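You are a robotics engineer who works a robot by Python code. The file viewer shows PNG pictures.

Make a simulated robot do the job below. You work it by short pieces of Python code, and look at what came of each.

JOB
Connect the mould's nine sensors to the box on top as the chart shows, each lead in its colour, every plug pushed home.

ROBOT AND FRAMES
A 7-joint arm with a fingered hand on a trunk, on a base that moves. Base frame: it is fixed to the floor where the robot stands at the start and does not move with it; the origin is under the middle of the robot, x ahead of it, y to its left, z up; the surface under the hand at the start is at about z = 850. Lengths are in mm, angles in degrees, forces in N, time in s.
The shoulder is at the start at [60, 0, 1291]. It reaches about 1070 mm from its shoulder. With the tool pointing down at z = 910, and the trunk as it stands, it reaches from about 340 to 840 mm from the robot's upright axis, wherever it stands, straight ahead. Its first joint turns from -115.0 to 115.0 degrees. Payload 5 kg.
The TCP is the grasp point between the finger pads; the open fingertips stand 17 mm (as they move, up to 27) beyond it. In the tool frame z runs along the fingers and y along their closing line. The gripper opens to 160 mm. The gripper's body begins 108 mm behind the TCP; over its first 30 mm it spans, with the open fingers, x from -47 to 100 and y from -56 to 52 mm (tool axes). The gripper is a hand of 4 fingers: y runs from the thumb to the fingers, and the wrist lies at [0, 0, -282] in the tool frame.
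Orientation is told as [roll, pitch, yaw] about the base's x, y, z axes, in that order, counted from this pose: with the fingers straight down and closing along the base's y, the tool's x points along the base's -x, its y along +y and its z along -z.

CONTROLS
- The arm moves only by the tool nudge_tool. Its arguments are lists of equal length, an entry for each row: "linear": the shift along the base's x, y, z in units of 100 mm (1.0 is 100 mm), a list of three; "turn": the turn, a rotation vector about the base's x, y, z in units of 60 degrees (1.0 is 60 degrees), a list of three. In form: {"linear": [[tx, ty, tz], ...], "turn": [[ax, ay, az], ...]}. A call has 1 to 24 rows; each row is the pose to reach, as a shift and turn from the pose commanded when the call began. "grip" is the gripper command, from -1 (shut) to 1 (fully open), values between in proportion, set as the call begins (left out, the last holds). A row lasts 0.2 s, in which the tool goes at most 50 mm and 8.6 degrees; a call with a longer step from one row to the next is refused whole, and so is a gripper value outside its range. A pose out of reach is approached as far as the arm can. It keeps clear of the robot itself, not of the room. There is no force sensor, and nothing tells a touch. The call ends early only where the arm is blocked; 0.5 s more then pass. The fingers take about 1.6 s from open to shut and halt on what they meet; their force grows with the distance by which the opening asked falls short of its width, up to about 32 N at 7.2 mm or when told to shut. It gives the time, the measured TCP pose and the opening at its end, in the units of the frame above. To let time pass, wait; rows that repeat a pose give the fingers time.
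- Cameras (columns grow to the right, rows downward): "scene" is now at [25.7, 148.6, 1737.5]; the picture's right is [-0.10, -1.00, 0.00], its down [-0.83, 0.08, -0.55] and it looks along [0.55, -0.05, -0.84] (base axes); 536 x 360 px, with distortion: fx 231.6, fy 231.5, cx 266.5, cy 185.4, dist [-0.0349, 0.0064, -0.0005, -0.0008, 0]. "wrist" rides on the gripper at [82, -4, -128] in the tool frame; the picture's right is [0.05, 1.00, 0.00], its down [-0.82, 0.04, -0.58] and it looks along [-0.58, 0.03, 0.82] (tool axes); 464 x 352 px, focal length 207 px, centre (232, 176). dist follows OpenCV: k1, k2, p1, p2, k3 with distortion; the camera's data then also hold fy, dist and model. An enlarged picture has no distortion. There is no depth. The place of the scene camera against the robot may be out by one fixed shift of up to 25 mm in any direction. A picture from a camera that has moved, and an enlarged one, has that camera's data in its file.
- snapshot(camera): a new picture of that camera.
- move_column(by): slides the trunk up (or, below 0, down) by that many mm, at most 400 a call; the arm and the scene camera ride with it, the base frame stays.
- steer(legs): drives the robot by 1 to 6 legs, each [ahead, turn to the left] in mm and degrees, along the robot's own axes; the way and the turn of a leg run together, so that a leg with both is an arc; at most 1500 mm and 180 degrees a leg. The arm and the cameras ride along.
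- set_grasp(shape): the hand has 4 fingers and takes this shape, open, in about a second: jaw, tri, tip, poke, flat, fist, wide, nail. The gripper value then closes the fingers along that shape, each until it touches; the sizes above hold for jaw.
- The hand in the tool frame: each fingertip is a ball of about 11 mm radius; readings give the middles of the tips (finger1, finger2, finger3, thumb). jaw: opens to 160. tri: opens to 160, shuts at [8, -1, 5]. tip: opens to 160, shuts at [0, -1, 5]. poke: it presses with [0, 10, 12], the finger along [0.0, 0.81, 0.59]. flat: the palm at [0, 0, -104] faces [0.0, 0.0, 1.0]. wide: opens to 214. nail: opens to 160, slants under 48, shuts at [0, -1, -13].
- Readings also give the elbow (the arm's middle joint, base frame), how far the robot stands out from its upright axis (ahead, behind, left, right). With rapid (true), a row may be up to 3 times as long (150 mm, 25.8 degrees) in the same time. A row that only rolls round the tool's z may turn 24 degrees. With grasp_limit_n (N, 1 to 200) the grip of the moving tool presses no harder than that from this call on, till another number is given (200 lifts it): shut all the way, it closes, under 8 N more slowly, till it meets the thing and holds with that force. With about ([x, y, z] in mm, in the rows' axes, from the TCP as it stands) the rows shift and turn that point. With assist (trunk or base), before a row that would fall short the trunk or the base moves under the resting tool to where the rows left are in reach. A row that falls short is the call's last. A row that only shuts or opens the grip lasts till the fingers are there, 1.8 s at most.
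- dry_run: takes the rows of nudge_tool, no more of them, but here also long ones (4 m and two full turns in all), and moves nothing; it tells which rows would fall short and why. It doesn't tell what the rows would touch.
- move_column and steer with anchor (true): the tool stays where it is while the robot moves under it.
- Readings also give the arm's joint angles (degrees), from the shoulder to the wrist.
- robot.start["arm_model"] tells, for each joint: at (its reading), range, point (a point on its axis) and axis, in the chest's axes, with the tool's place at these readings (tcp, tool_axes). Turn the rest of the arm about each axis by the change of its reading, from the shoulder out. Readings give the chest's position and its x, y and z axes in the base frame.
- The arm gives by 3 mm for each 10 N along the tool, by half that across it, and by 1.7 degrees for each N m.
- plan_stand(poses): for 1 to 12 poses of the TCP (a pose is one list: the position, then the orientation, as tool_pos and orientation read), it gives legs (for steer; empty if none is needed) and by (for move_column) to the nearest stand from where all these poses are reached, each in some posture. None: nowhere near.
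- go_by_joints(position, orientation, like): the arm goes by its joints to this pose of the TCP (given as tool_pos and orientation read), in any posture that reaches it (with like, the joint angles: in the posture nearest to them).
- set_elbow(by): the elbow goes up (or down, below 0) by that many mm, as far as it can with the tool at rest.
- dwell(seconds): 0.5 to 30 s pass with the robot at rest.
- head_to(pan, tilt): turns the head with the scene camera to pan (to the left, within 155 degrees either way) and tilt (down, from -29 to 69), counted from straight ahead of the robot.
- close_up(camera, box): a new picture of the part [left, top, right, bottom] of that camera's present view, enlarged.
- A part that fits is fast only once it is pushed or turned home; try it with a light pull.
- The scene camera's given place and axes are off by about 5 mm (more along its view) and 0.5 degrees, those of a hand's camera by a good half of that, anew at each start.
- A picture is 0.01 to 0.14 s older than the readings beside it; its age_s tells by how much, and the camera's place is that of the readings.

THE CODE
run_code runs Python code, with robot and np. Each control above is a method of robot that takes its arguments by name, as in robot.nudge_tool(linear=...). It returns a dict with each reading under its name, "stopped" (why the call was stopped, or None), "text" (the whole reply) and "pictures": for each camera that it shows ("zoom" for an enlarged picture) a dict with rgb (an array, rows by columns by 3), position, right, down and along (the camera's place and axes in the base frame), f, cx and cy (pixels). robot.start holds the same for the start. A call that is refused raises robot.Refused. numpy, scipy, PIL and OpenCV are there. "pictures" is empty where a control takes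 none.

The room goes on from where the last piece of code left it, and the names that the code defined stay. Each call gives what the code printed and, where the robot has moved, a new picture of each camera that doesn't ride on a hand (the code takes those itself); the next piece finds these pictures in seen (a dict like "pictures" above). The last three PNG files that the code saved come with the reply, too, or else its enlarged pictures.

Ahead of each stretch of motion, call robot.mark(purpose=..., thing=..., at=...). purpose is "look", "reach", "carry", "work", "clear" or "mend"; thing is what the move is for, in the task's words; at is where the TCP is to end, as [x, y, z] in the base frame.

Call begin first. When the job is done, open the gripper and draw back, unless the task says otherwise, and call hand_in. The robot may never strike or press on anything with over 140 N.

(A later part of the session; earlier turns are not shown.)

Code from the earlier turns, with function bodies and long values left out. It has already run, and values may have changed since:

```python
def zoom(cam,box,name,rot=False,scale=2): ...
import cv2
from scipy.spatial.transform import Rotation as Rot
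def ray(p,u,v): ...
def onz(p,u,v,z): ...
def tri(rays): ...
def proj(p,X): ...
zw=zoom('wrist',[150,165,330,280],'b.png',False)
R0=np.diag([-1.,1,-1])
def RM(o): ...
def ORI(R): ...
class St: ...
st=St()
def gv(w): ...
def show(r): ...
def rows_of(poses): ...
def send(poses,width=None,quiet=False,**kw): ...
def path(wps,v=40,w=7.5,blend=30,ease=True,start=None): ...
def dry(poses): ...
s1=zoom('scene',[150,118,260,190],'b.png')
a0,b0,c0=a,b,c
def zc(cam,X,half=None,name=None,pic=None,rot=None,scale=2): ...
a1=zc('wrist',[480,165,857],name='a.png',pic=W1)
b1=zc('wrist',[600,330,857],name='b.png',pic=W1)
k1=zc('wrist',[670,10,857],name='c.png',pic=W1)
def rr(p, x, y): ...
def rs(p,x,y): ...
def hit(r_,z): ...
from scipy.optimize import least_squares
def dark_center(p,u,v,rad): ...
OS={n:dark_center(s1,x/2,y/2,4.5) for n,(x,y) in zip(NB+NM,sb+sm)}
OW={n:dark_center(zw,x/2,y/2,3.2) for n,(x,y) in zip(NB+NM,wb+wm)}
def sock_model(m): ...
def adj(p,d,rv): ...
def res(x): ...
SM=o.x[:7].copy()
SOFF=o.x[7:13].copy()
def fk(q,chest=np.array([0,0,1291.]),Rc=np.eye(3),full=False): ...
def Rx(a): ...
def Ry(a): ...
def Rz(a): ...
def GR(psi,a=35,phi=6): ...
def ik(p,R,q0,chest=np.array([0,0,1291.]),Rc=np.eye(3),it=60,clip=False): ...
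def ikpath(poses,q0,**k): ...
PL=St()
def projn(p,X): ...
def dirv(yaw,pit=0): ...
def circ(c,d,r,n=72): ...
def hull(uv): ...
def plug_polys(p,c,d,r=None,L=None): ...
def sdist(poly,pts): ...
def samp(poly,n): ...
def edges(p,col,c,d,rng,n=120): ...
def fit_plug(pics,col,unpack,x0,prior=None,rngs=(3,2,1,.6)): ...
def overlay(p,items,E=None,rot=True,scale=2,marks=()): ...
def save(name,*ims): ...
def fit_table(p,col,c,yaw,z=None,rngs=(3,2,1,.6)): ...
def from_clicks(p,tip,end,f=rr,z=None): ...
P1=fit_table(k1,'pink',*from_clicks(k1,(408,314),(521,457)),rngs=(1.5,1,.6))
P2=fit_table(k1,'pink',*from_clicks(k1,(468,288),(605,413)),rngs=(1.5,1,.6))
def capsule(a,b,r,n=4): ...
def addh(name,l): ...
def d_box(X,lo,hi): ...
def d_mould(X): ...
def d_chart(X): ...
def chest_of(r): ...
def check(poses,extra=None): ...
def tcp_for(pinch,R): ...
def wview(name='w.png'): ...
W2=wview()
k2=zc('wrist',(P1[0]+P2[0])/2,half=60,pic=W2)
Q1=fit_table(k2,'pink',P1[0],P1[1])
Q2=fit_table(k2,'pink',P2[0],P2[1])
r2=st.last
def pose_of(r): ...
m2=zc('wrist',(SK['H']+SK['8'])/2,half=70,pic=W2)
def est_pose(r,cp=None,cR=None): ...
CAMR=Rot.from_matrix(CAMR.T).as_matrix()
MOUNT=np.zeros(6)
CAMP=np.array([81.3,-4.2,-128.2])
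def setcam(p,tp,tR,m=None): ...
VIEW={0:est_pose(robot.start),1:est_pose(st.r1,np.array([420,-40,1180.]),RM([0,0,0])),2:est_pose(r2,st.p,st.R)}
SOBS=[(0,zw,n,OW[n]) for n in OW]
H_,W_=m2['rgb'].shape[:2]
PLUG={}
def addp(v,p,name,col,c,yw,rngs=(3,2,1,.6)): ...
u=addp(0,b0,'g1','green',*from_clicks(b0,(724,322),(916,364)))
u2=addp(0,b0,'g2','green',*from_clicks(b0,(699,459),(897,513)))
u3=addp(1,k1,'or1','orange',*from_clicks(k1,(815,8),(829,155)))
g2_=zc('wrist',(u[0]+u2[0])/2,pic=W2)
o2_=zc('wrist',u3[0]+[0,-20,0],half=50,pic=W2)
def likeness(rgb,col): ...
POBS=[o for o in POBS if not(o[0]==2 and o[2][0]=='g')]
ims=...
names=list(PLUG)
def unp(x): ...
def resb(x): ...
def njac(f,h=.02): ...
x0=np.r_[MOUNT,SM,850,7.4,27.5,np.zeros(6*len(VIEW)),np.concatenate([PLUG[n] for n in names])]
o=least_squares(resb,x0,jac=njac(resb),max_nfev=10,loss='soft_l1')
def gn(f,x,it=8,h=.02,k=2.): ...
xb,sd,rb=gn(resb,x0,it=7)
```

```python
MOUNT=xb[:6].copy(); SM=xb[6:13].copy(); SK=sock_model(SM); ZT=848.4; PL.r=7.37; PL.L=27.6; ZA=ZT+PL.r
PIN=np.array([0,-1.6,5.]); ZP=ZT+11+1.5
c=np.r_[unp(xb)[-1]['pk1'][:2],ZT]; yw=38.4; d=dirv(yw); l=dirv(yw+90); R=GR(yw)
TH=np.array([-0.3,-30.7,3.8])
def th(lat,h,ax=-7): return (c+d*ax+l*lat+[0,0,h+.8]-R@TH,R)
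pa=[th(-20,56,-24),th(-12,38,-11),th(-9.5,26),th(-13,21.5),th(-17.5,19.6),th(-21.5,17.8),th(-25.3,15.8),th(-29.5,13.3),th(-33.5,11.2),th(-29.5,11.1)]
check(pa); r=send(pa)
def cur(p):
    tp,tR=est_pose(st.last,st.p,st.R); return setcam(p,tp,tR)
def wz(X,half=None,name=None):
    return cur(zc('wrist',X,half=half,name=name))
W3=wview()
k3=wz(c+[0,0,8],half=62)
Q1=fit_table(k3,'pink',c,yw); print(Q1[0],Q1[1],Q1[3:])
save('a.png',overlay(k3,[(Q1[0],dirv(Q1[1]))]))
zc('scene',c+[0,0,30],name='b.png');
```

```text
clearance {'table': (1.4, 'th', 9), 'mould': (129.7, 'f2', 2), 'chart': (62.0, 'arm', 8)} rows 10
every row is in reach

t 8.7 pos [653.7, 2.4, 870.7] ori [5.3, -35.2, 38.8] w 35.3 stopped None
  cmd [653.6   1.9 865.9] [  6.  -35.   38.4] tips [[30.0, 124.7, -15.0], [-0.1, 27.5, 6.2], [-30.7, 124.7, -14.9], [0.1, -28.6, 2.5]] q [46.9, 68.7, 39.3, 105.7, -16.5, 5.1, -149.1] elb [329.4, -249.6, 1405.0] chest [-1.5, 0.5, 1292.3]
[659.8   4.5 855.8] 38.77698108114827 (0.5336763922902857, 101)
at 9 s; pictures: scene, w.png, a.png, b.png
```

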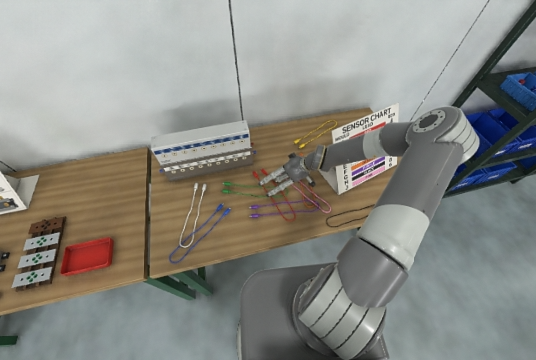

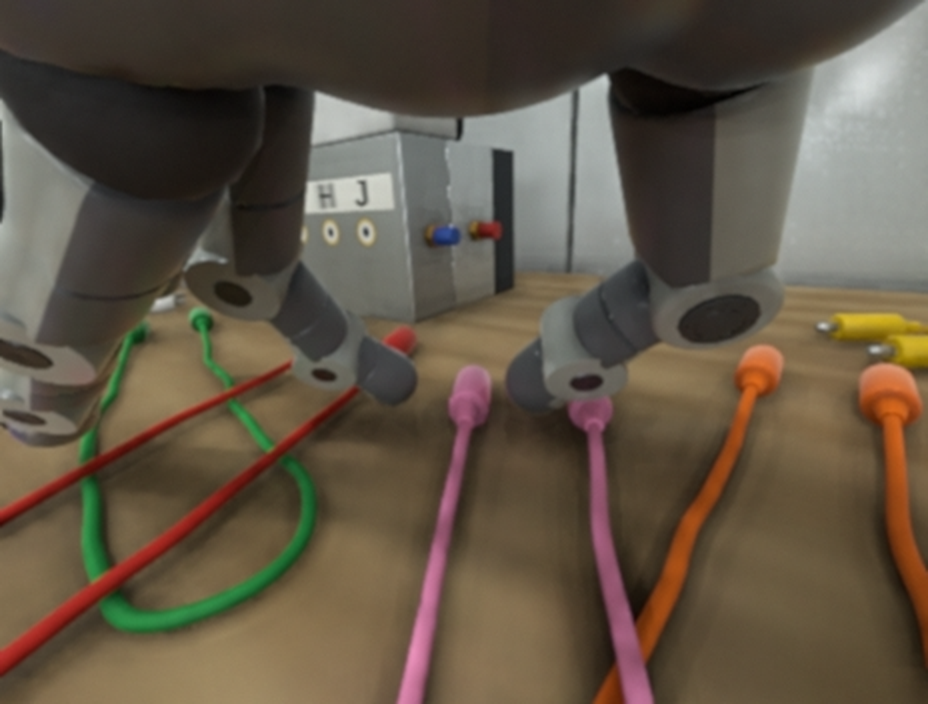

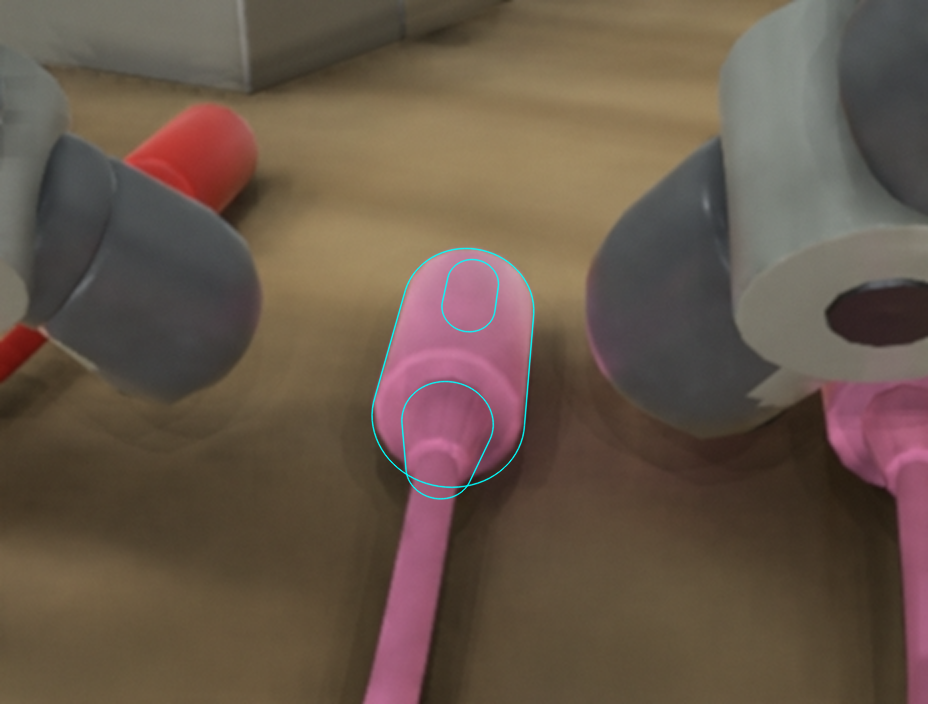

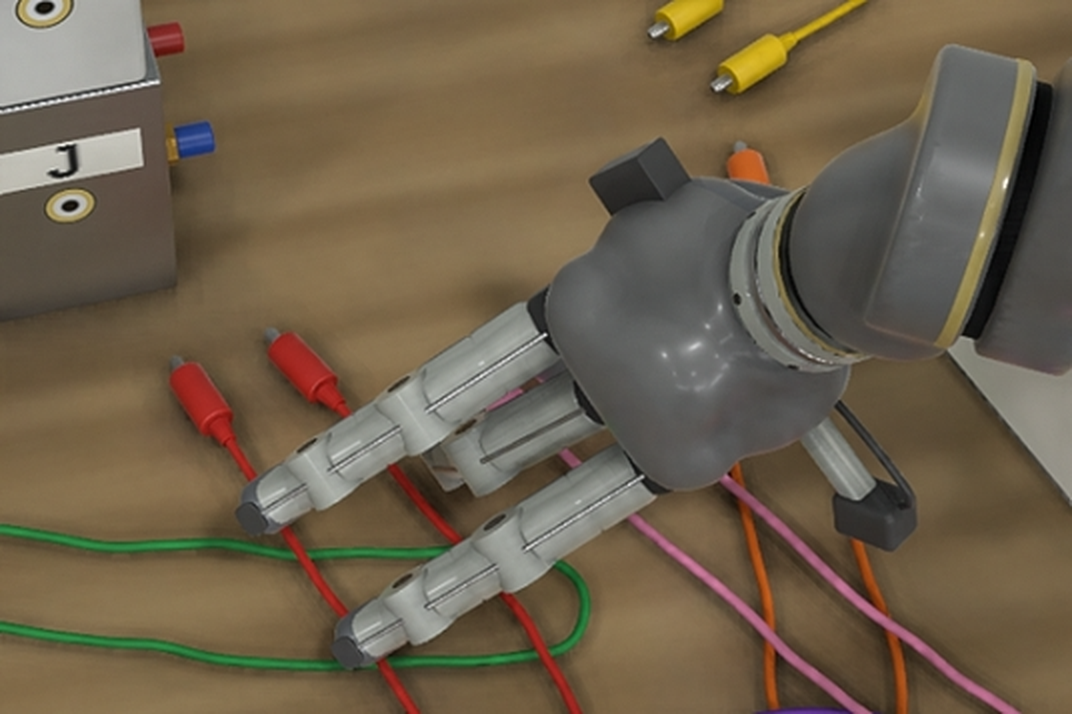

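```python
def cur(p,free=True):
    tp,tR=est_pose(st.last,st.p,st.R) if free else est_pose(st.last); return setcam(p,tp,tR)
def wz(X,half=None,name=None,free=True):
    return cur(zc('wrist',X,half=half,name=name),free)
k3=wz(c+[0,0,8]-l*22,half=62,free=False)
tp,tR=est_pose(st.last); print(tp,ORI(tR))
Q1=fit_table(k3,'pink',c,yw); Q2=fit_table(k3,'pink',c-l*40,yw+5,rngs=(4,3,2,1)); 
Pf=Rz(yw)
for Q in(Q1,Q2): print((Q[0]-c)@Pf,Q[1],Q[3:])
for t in st.last['fingertips']: print('tip',(tp+tR@t-c)@Pf)
save('a.png',overlay(k3,[(Q1[0],dirv(Q1[1])),(Q2[0],dirv(Q2[1]))]))
```

```text
[652.9   2.5 870.6] [  5.3 -35.2  38.7]
[ 1.1 -0.3  7.4] 38.3439052309131 (0.41859851519273666, 101)
[ -0.3 -45.6   7.4] 34.99994207627443 (0.2926477936205938, 42)
tip [-51.9 124.1  26.6]
tip [-9.4 29.5 19.3]
tip [ -2.3 124.4  61.5]
tip [ -8.4 -26.7  18. ]
at 9 s; pictures: a.png
```

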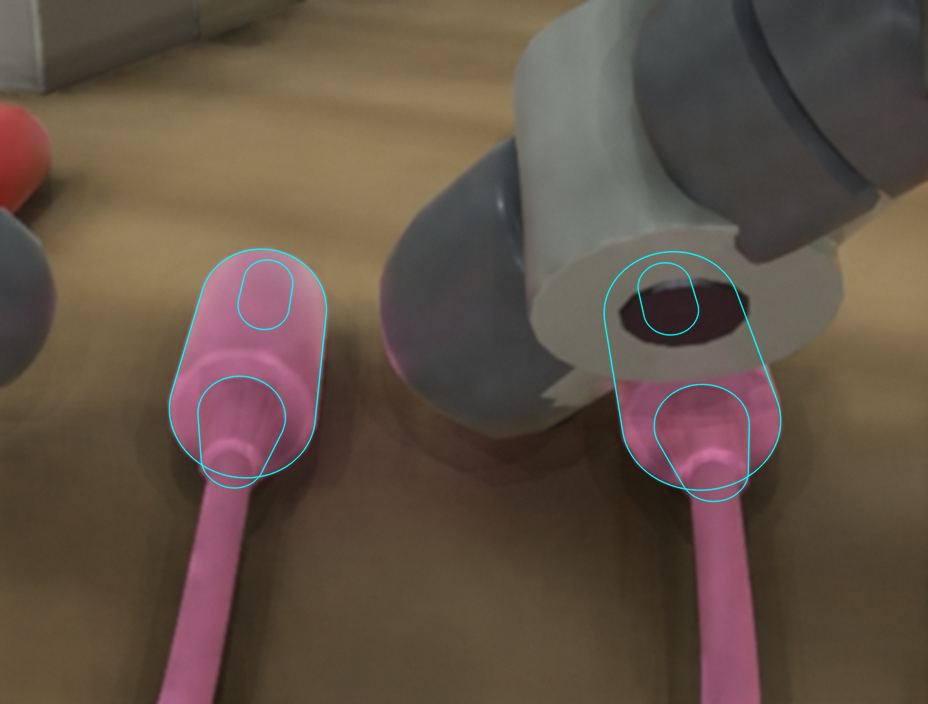

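```python
c=c+d*1.0-l*.3
def pin_at(ax,lat,h): return (tcp_for(c+d*ax+l*lat+[0,0,h],R),R)
r=send([pin_at(-7,0,20),pin_at(-7,0,20),pin_at(-7,0,20),pin_at(-7,0,17),pin_at(-7,0,14),pin_at(-7,0,13)],width=21)
def rep():
    tp,tR=est_pose(st.last); print('off',(tp-st.p)@Rz(yw),'rot',(Rot.from_matrix(tR@st.R.T).as_rotvec(degrees=True)@Rz(yw)).round(2).tolist())
    print('tips',[((tp+tR@t-c)@Rz(yw)).round(1).tolist() for t in st.last['fingertips']])
rep()
k3=wz(c+[0,0,8]-l*10,half=62,free=False)
Q1=fit_table(k3,'pink',c,yw); print((Q1[0]-c)@Rz(yw),Q1[1],Q1[3:])
save('a.png',overlay(k3,[(Q1[0],dirv(Q1[1]))]))
```

```text
t 10.4 pos [654.8, 2.3, 869.4] ori [5.4, -35.2, 38.7] w 20.8 stopped None
  cmd [655.3   3.5 865.6] [  6.  -35.   38.4] tips [[30.9, 123.9, -15.3], [0.2, 20.3, 5.8], [-30.6, 123.1, -15.0], [-0.4, -20.8, 2.8]] q [46.7, 68.8, 39.3, 105.2, -16.6, 5.5, -149.1] elb [331.5, -252.6, 1403.0] chest [-1.1, 0.3, 1292.3]
off [-1.1 -0.6  4.2] rot [-0.51, -0.2, -0.06]
tips [[-52.4, 122.1, 25.6], [-9.1, 21.2, 18.2], [-1.9, 121.6, 60.7], [-7.9, -20.0, 17.8]]
[-0.9  0.4  7.4] 38.482514322516124 (0.2739825711646813, 96)
at 10 s; pictures: scene, a.png
```

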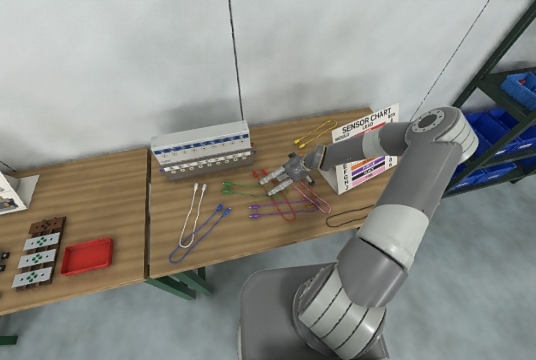

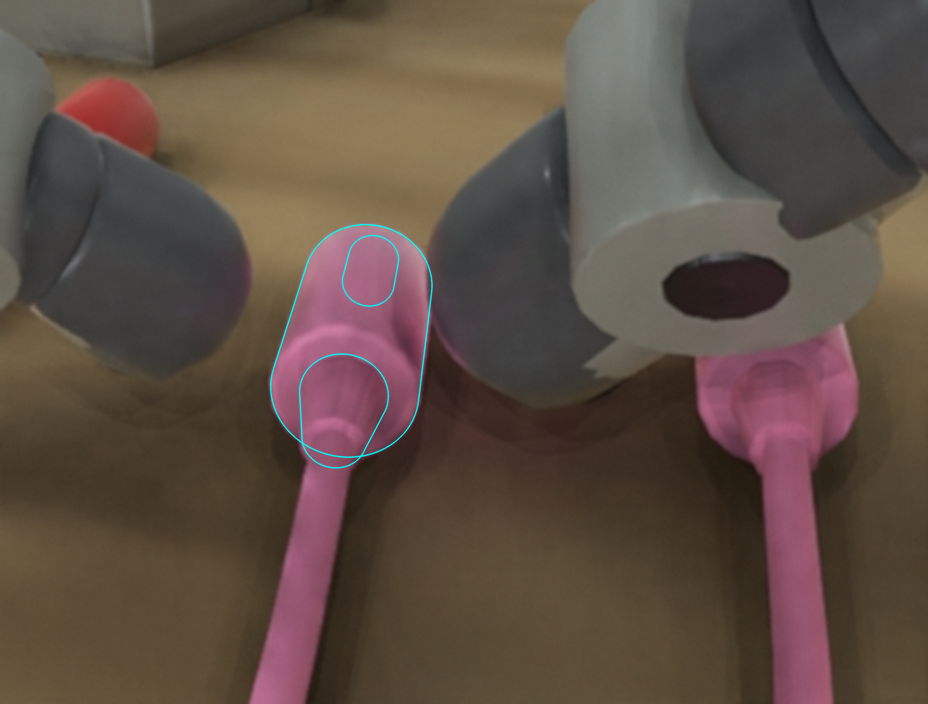

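```python
r=send([pin_at(-7,0,16.5)]*4,width=0); rep()
k4=wz(c+[0,0,8],half=50,free=False)
Q1=fit_table(k4,'pink',c,yw); print((Q1[0]-c)@Rz(yw),Q1[1],Q1[3:])
save('a.png',overlay(k4,[(Q1[0],dirv(Q1[1]))]))
```

```text
t 11.7 pos [655.7, 2.9, 870.9] ori [5.7, -35.2, 38.4] w 5.6 stopped None
  cmd [655.3   3.5 869.1] [  6.  -35.   38.4] tips [[30.4, 116.4, -7.8], [0.9, 12.0, 5.8], [-30.2, 116.9, -8.6], [0.7, -15.9, 3.9]] q [46.7, 68.7, 39.4, 105.1, -16.6, 5.9, -148.9] elb [332.5, -253.7, 1403.1] chest [0.3, -0.1, 1293.2]
off [ 0.  -1.2  2.4] rot [-0.23, -0.14, -0.21]
tips [[-45.8, 114.9, 21.4], [-8.0, 12.4, 18.8], [3.2, 115.3, 57.0], [-7.4, -15.6, 18.2]]
[ 0.8 -0.9  7.4] 35.64995523181414 (0.7546312890523257, 53)
at 12 s; pictures: scene, a.png
```

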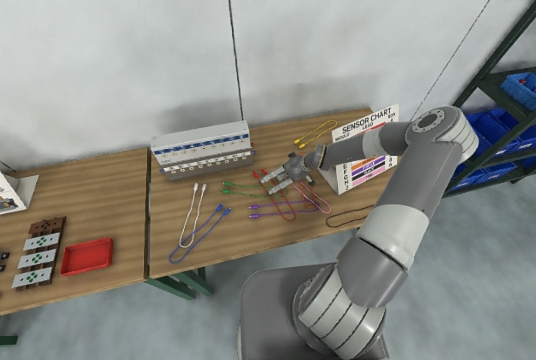

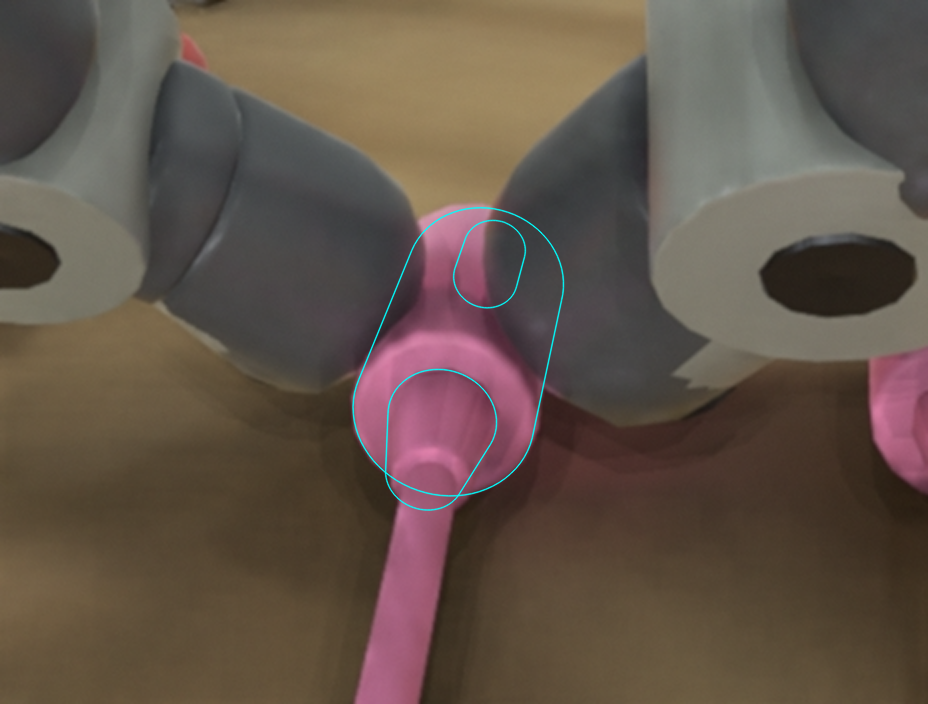

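```python
robot.mark(purpose='mend',thing='pink lead, first plug',at=pin_at(-15,0,55)[0].tolist())
r=send([pin_at(-7,0,17),pin_at(-7,0,24),pin_at(-11,0,42),pin_at(-15,0,55)],width=22,quiet=True)
r=robot.set_grasp(shape='nail'); show(r)
r=send([(st.p,st.R)],width=26); rep()
W4=wview()
tp,tR=est_pose(st.last,st.p,st.R)
f4=wz(tp+tR@[0,0,-8],half=62)
mk=[]
for t in (r['fingertips'][1],r['fingertips'][3]):
    X=tp+tR@t; v=X-f4['position']; v/=np.linalg.norm(v); mk+=[circ(X,v,11),X]
save('a.png',overlay(f4,[],marks=mk))
zc('scene',tp+[0,0,30],name='b.png');
```

```text
t 14.9 pos [649.0, -2.0, 908.4] ori [5.9, -35.1, 38.2] w 159.3 stopped None
  cmd [649.1  -1.5 907.6] [  6.  -35.   38.4] tips [[29.7, 125.5, -15.4], [0.4, 89.0, 6.5], [-30.5, 125.9, -14.7], [0.2, -88.6, 5.6]] q [48.9, 63.9, 41.4, 108.5, -16.8, 8.1, -148.0] elb [318.3, -253.4, 1435.9] chest [0.6, -0.1, 1293.1]
t 17.8 pos [649.0, -2.0, 908.4] ori [5.9, -35.1, 38.2] w 26.1 stopped None
  cmd [649.1  -1.5 907.6] [  6.  -35.   38.4] tips [[30.0, 123.9, -14.0], [-0.2, 19.4, -12.8], [-30.5, 123.4, -14.2], [0.0, -25.9, -14.4]] q [48.9, 63.9, 41.4, 108.5, -16.8, 8.1, -148.0] elb [318.3, -253.4, 1435.9] chest [0.6, -0.1, 1293.1]
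off [-0.1 -0.3  1.2] rot [-0.07, -0.03, -0.17]
tips [[-57.7, 122.7, 65.0], [-26.3, 18.8, 72.6], [-8.2, 122.0, 99.9], [-24.8, -26.4, 69.9]]
at 18 s; pictures: scene, w.png, a.png, b.png
```

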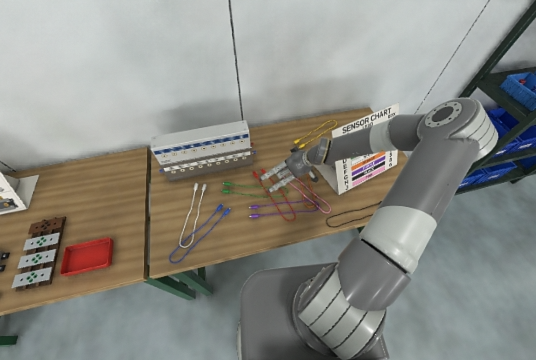

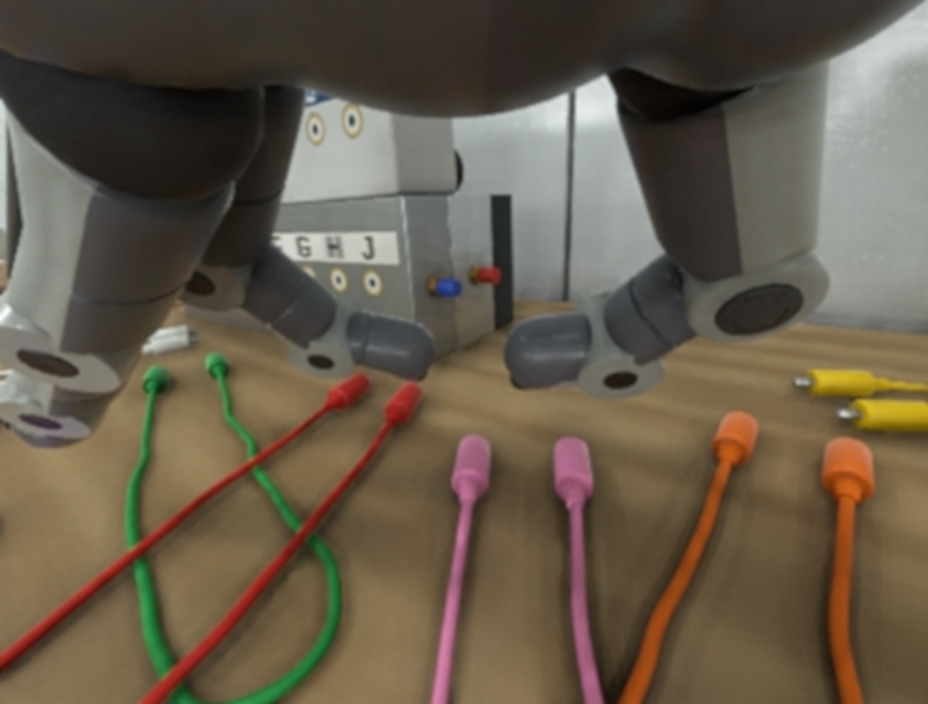

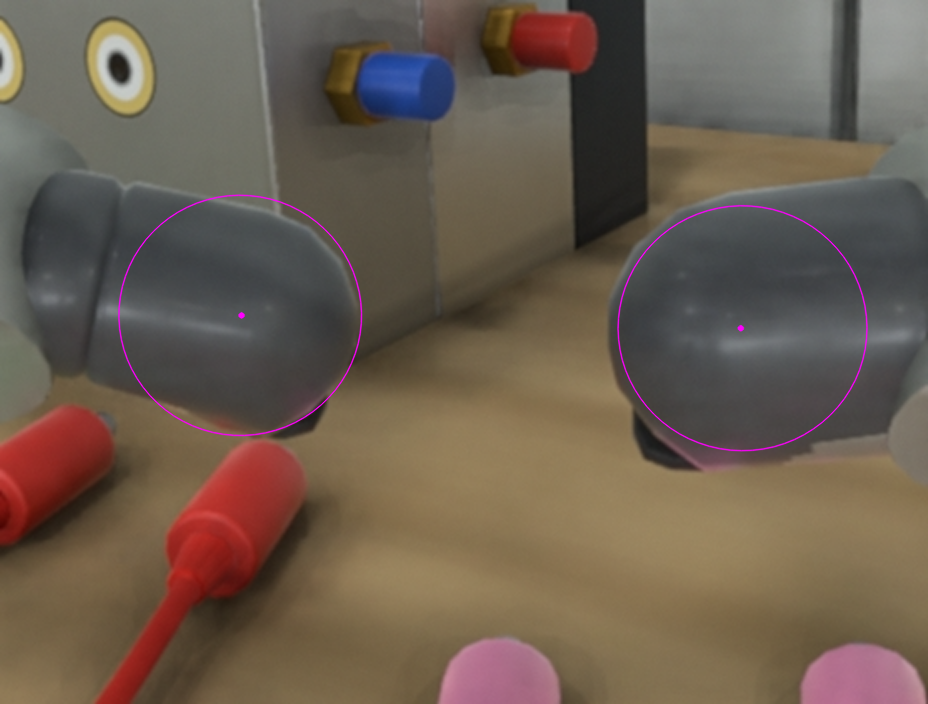

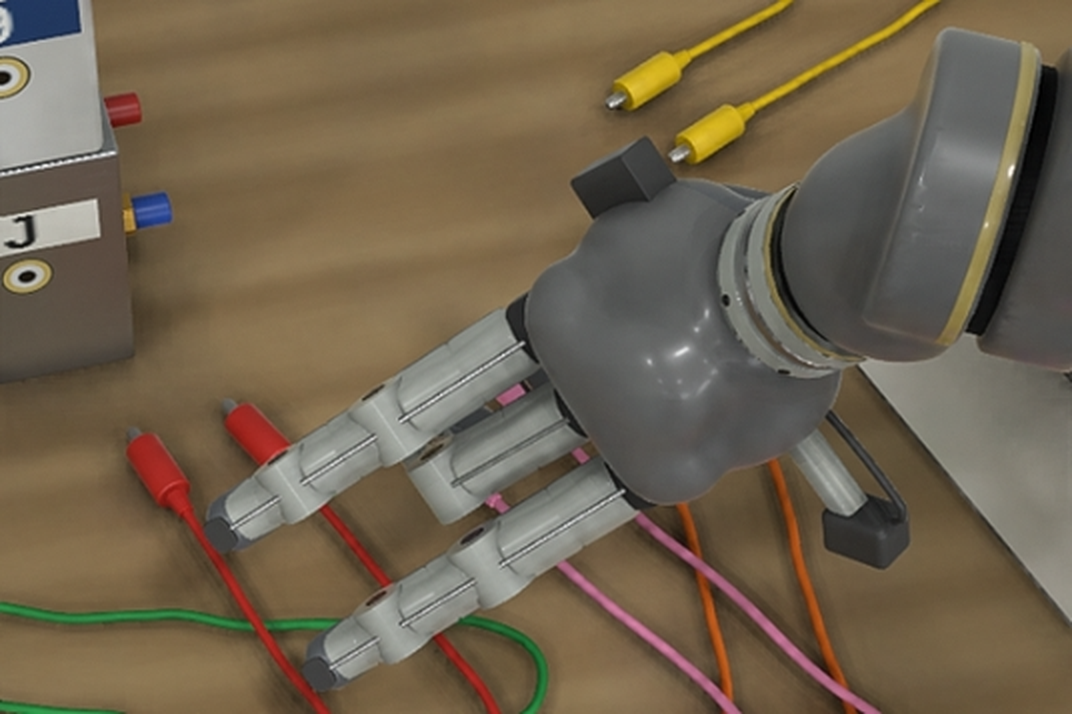

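```python
tp,tR=est_pose(st.last,st.p,st.R)
hs=zc('scene',tp+[0,0,30])
# refit the head camera's offset with the better socket model
def res2(x):
    sa=adj(s1,x[:3],x[3:]); r=[(projn(sa,SK[n])[0]-OS[n])/.3 for n in SK]
    pl=unp(xb)[-1]
    for p,nm,ax,u,v in [(c0,'pu1',23.8,171,626),(c0,'pu1',-22.8,301,607),(s1,'g1',23.8,703,641),(c0,'pk1',-22.8,586,257),(c0,'pk2',-22.8,624,229)]:
        r.append((projn(adj(p,x[:3],x[3:]),np.r_[pl[nm][:2],ZA]+dirv(pl[nm][2])*ax)[0]-[u/2,v/2])/.8)
    return np.concatenate(r+[x[:3]/15,x[3:]/.4])
SOFF,sd,rb=gn(res2,SOFF); print(SOFF.round(2).tolist(),np.sqrt(np.mean(rb**2)))
def sc(p): return adj(p,SOFF[:3],SOFF[3:])
h=sc(hs)
for nm,(x,y) in dict(blackbox=(625,178),blackbox_top=(645,140),cam=(865,540)).items():
    o_,d_=rs(h,x,y); ot=tR.T@(o_-tp); dt=tR.T@d_
    print(nm,[ (ot+dt*(yy-ot[1])/dt[1]).round(0).tolist() for yy in(-30,-4,20)])
print('camera direction in tool',dt)
rz=wz([680,105,856],half=55)
g=[fit_table(rz,'red',[675,126],27,rngs=(8,5,3,1,.6)),fit_table(rz,'red',[686,85],35,rngs=(8,5,3,1,.6))]
for q in g: print(q[0],q[1],q[3:])
save('a.png',overlay(rz,[(q[0],dirv(q[1])) for q in g]))
rs_=sc(zc('scene',[660,130,856]))
g2=[fit_table(rs_,'red',q[0],q[1]) for q in g]
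for q in g2: print(q[0],q[1],q[3:])
save('b.png',overlay(rs_,[(q[0],dirv(q[1])) for q in g2],rot=False))
```

```text
[12.68, -17.02, 2.51, 0.16, 0.64, -0.0] 0.538073940078339
blackbox [[-51.0, -30.0, -105.0], [-56.0, -4.0, -137.0], [-60.0, 20.0, -167.0]]
blackbox_top [[-60.0, -30.0, -125.0], [-64.0, -4.0, -156.0], [-68.0, 20.0, -185.0]]
cam [[104.0, -30.0, -105.0], [93.0, -4.0, -137.0], [82.0, 20.0, -167.0]]
camera direction in tool [ 0.3 -0.6  0.8]
[671.7 126.5 855.8] 23.961313893775067 (0.1951436684086612, 74)
[683.3  84.6 855.8] 33.45888888572949 (0.28245659387803146, 102)
[670.9 125.1 855.8] 24.412153724182726 (0.353757210566967, 105)
[682.4  83.7 855.8] 32.47077274319316 (0.32521094381474974, 87)
at 18 s; pictures: a.png, b.png
```

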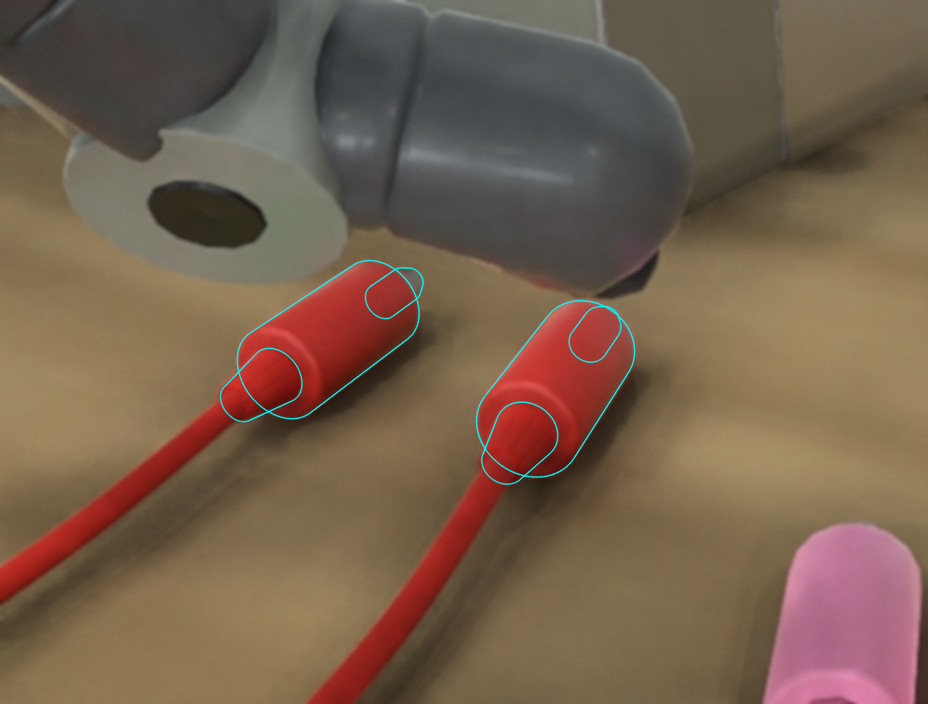

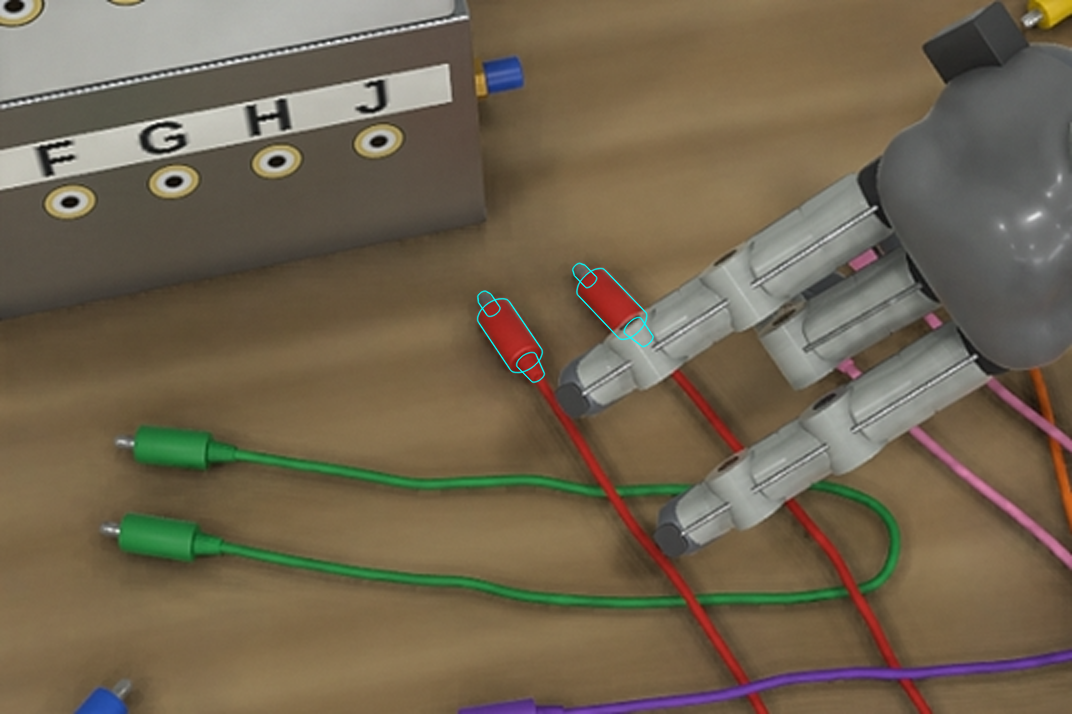

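```python
HS=[];HN=[]
for sx,nm in((30,'f1'),(-30,'f3')): addh(nm,capsule([sx,123.5,-14],[sx,108,-35],10.8,3)+capsule([sx,108,-35],[sx,45,-105],14,6))
addh('f2',capsule([0,19.4,-12.8],[0,45,-21],10.7,3)+capsule([0,45,-21],[0,66,-56],12,3)+capsule([0,66,-56],[0,40,-105],15,3))
addh('th',capsule([0,-25.9,-14.4],[0,-52,-23],12.3,3)+capsule([0,-52,-23],[0,-72,-56],13.5,3)+capsule([0,-72,-56],[0,-40,-105],17,3))
addh('palm',[np.array([x,y,z,25.]) for x in(-25,25) for y in(-32,0,32) for z in(-128,-160)]+[np.array([-52,-4,-145,18.])])
addh('cam',[np.array([86,-4,-124,20.]),np.array([60,-4,-135,15.])])
addh('wrist',capsule([0,0,-190],[0,0,-300],52,4))
HS=np.array(HS);HN=np.array(HN)
TH=np.array([0,-25.9,-14.4]); MID=np.array([0,-3.25,-13.6])
def GR(psi,a=35,phi=13,gam=2): return Rz(psi+gam)@Ry(-a)@R0@Rx(-phi)
def grasp_pose(c,yw,ax=-6,h=13.,lat=0,**k):
    R=GR(yw,**k); m=np.r_[c[:2],0]+dirv(yw)*ax+dirv(yw+90)*(-1.5+lat); p=m-R@MID; p[2]=ZT+h-(R@TH)[2]; return p,R
c=np.r_[(g[1][0]+g2[1][0])[:2]/2,ZT]; yw=33.2; d=dirv(yw); l=dirv(yw+90)
gp,R=grasp_pose(c,yw)
pa=path([(gp+[0,0,35]-d*8,R),(gp+[0,0,6],R)],v=30,w=6,blend=15)+[(gp+[0,0,2],R),(gp,R)]
check(pa)
robot.mark(purpose='reach',thing='red lead, first plug',at=gp.tolist())
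r=send(pa); rep()
k4=wz(c+[0,0,10],half=70,free=False)
Q1=fit_table(k4,'red',c,yw); print((Q1[0]-c)@Rz(yw),Q1[1],Q1[3:])
save('a.png',overlay(k4,[(Q1[0],dirv(Q1[1]))])); wview();
```

```text
clearance {'table': (0.7, 'th', 7), 'mould': (65.2, 'th', 5), 'chart': (74.2, 'palm', 0)} rows 8
every row is in reach

t 19.7 pos [680.6, 88.8, 857.3] ori [12.5, -34.9, 35.4] w 26.0 stopped None
  cmd [680.9  88.8 854.7] [ 13.  -35.   35.2] tips [[30.2, 121.9, -12.3], [0.2, 23.3, -11.8], [-30.1, 122.2, -12.6], [-0.1, -25.3, -14.6]] q [37.8, 73.5, 40.6, 98.1, -16.8, 9.3, -143.6] elb [375.6, -209.9, 1374.5] chest [0.3, -0.0, 1293.3]
off [0.2 0.4 2.7] rot [-0.36, 0.03, -0.0]
tips [[-50.2, 119.7, 23.3], [-9.3, 25.1, 22.5], [-1.0, 121.9, 58.1], [-2.7, -22.7, 16.2]]
[ 2.8 -0.1  7.4] 28.656266570036482 (0.3397021863997429, 64)
at 20 s; pictures: scene, a.png, w.png
```

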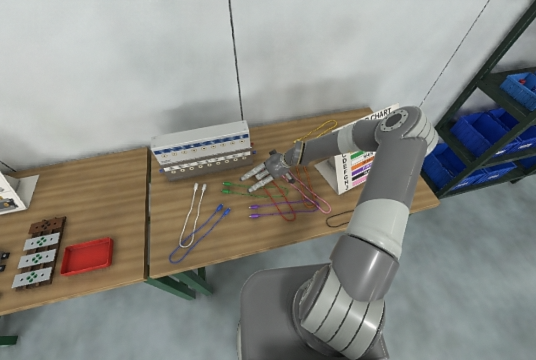

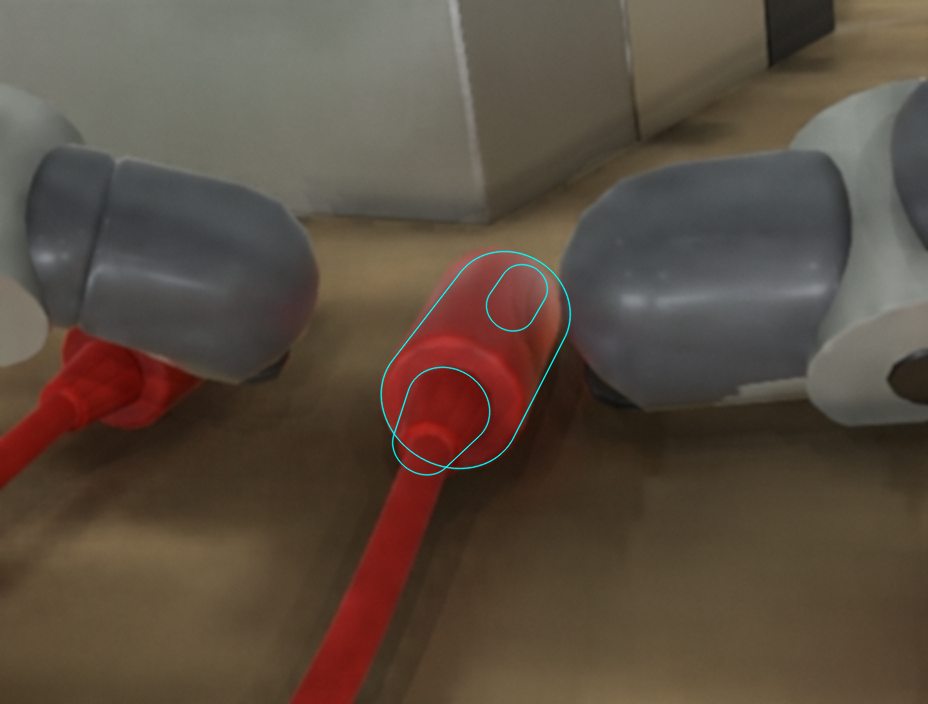

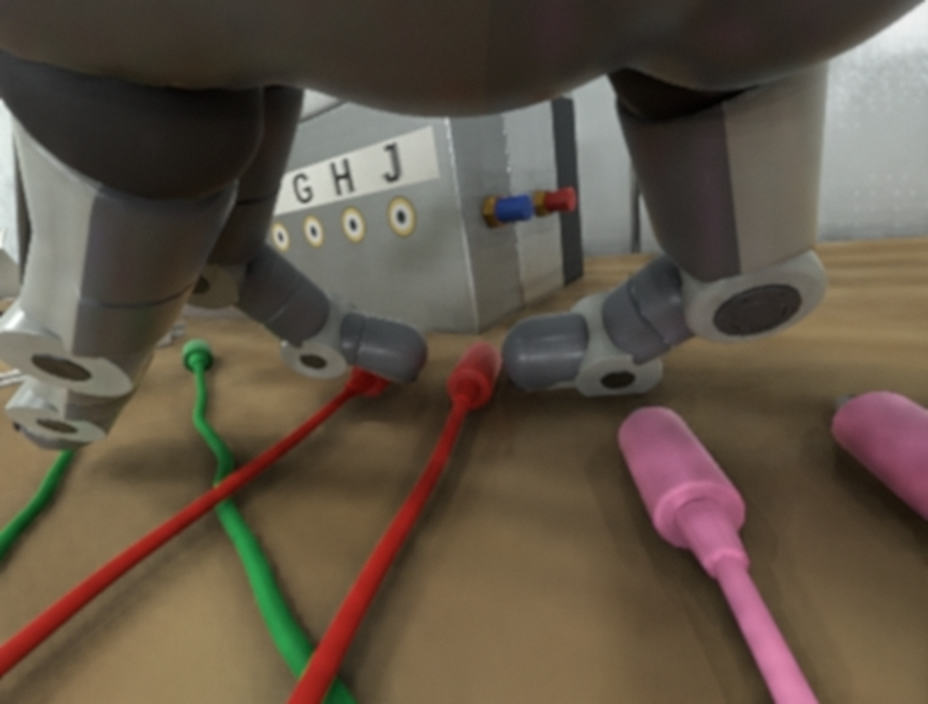

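```python
def rot_about(pose,axis,ang,pt):
    Q=Rot.from_rotvec(np.array(axis)*ang,degrees=True).as_matrix(); return pt+Q@(pose[0]-pt),Q@pose[1]
g1=rot_about((gp+[0,0,.7],R),d,-3,gp+R@TH)
r=send([g1,g1,g1,g1],width=0); rep()
k5=wz(c+[0,0,10],half=55,free=False,name='a.png')
r=send([(g1[0]+[0,0,z],g1[1]) for z in(4,12,24,40)]); rep()
tp,tR=est_pose(st.last,st.p,st.R)
k6=wz(tp+tR@MID,half=55,name='b.png')
```

```text
t 20.9 pos [681.4, 89.6, 854.8] ori [9.3, -34.7, 37.2] w 8.2 stopped None
  cmd [681.1  88.5 853.9] [  9.3 -34.8  37.3] tips [[30.6, 120.6, -11.8], [-0.6, 11.7, -11.8], [-29.7, 119.9, -9.7], [-0.2, -18.5, -13.6]] q [35.7, 71.7, 38.4, 99.5, -16.1, 5.6, -141.7] elb [379.8, -199.9, 1385.6] chest [0.5, -0.0, 1293.1]
off [0.5 0.3 1.2] rot [-0.07, 0.1, -0.04]
tips [[-49.6, 118.7, 14.8], [-6.4, 14.1, 18.2], [1.1, 122.0, 47.4], [-2.8, -15.9, 15.4]]
t 22.3 pos [681.0, 89.3, 894.0] ori [9.6, -34.7, 37.1] w 4.6 stopped None
  cmd [681.1  88.5 893.9] [  9.3 -34.8  37.3] tips [[30.9, 92.8, 5.1], [0.2, 11.3, -11.3], [-30.6, 97.6, 4.0], [-0.2, -18.5, -13.6]] q [36.7, 66.9, 39.9, 102.2, -16.0, 7.7, -140.2] elb [369.2, -200.0, 1419.1] chest [0.8, -0.0, 1293.1]
off [0.4 0.4 0.2] rot [0.15, 0.13, -0.04]
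tips [[-36.2, 95.0, 36.6], [-6.9, 13.7, 56.3], [12.8, 102.9, 73.2], [-3.0, -15.9, 54.3]]
at 22 s; pictures: scene, a.png, b.png
```

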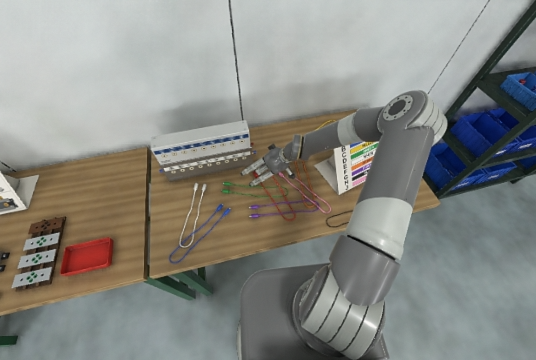

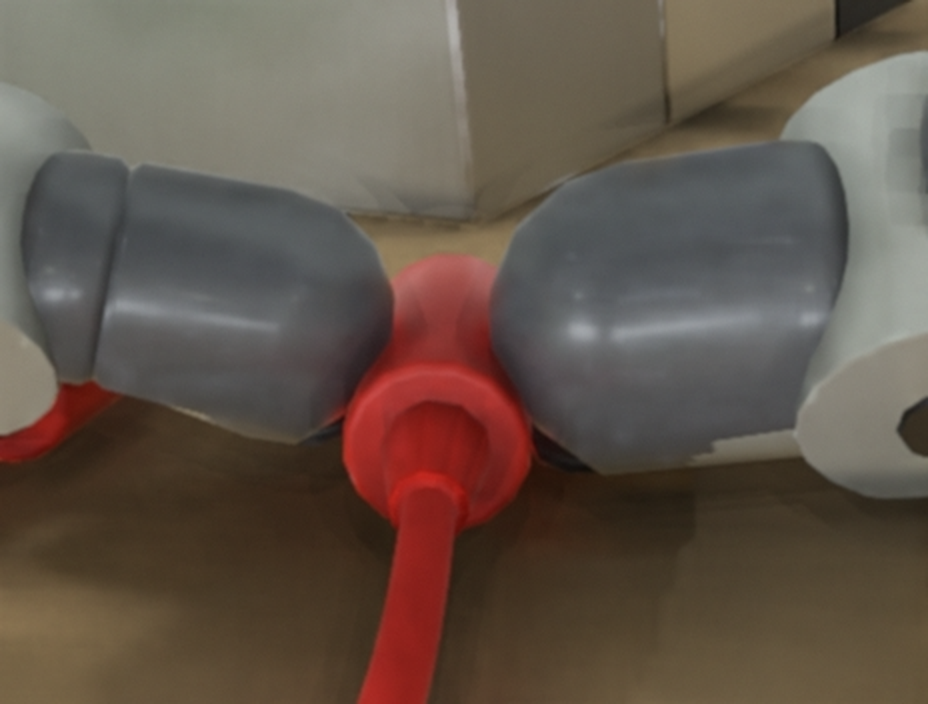

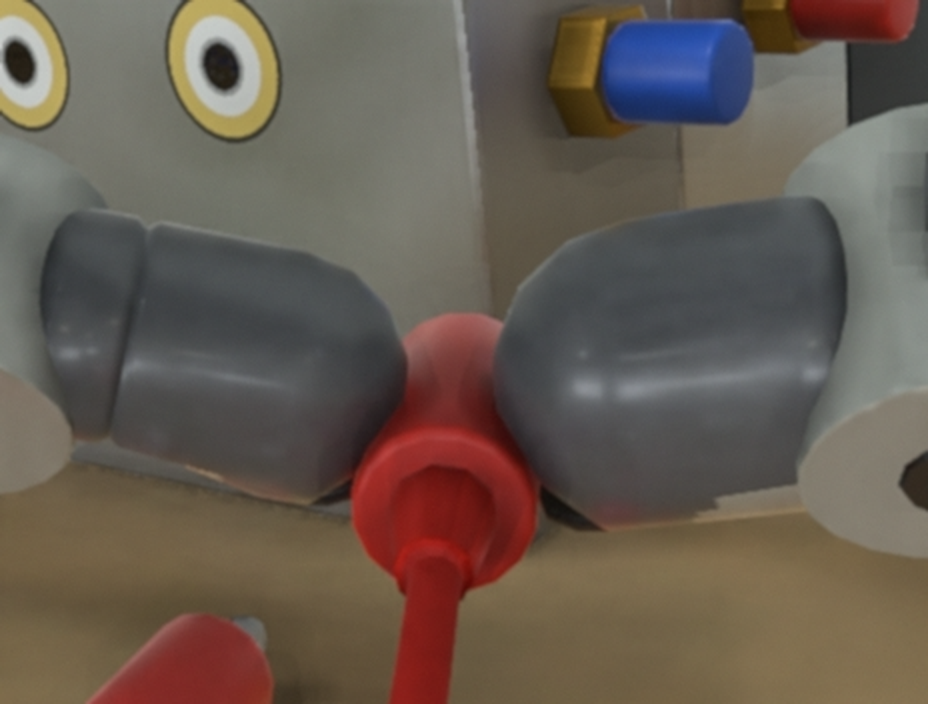

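```python
r=robot.snapshot(camera='wrist'); print(r['text']); wview(); zc('scene',st.p+[0,0,30],name='b.png');
```

```text
taken
at 22 s; pictures: w.png, b.png
```

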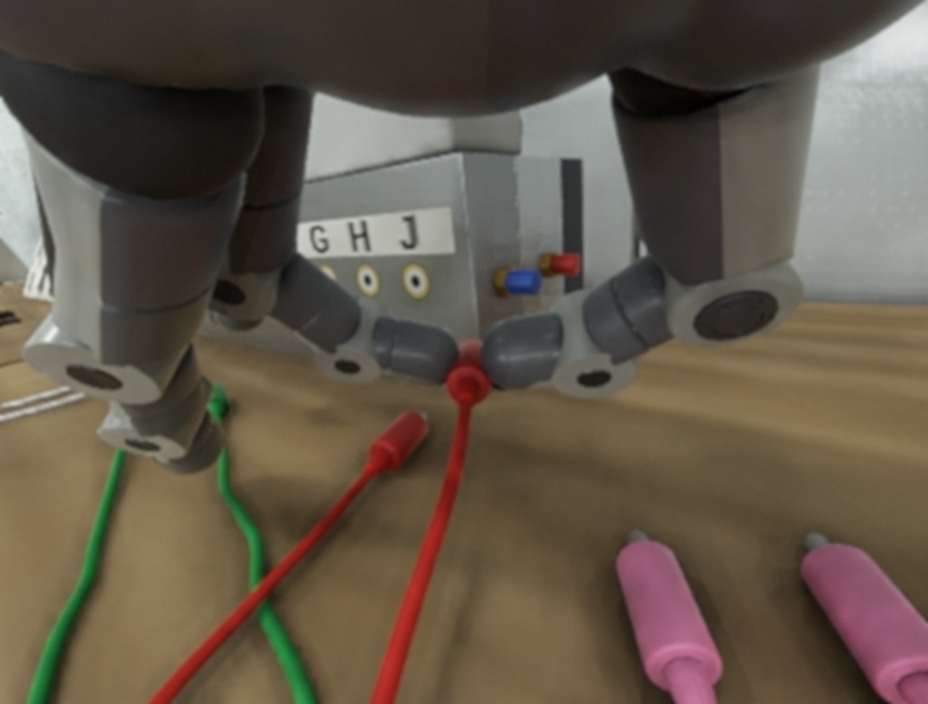

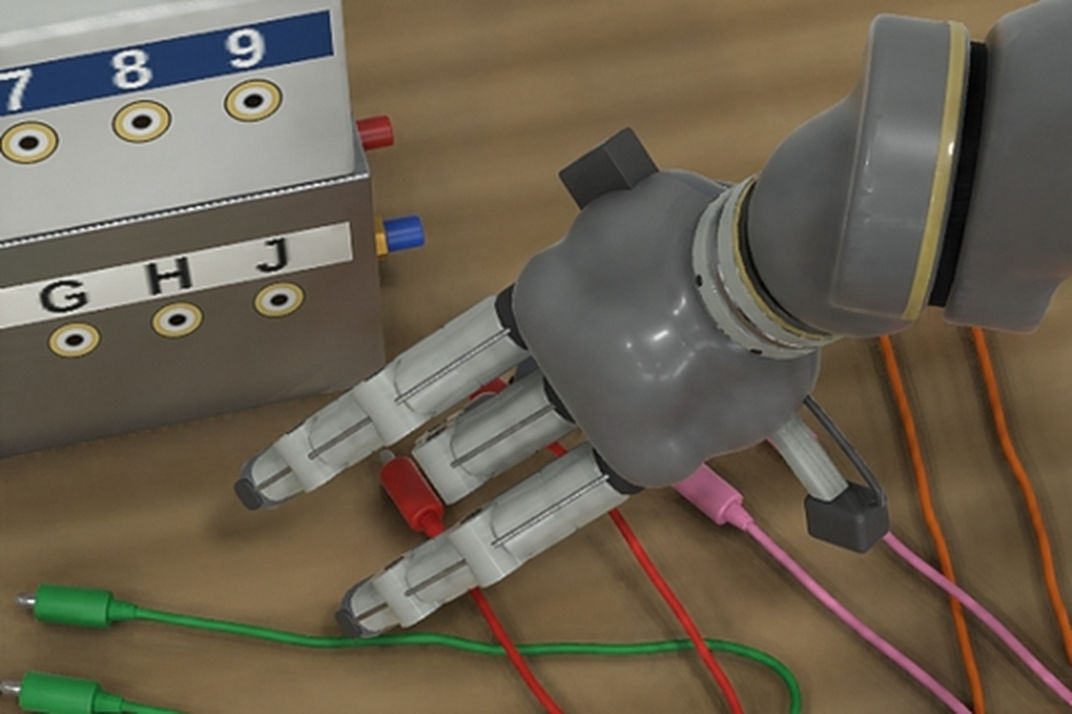

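```python
r=robot.dwell(seconds=1.0); st.last=r; show(r)
```

```text
t 23.3 pos [681.1, 89.3, 894.0] ori [9.6, -34.7, 37.2] w 4.6 stopped None
  cmd [681.1  88.5 893.9] [  9.3 -34.8  37.3] tips [[30.1, 94.2, 4.5], [0.2, 11.3, -11.3], [-29.6, 95.5, 3.7], [-0.2, -18.5, -13.6]] q [36.8, 66.9, 40.0, 102.2, -16.0, 7.8, -140.3] elb [370.7, -200.9, 1417.4] chest [0.6, -0.0, 1293.1]
at 23 s; pictures: scene
```

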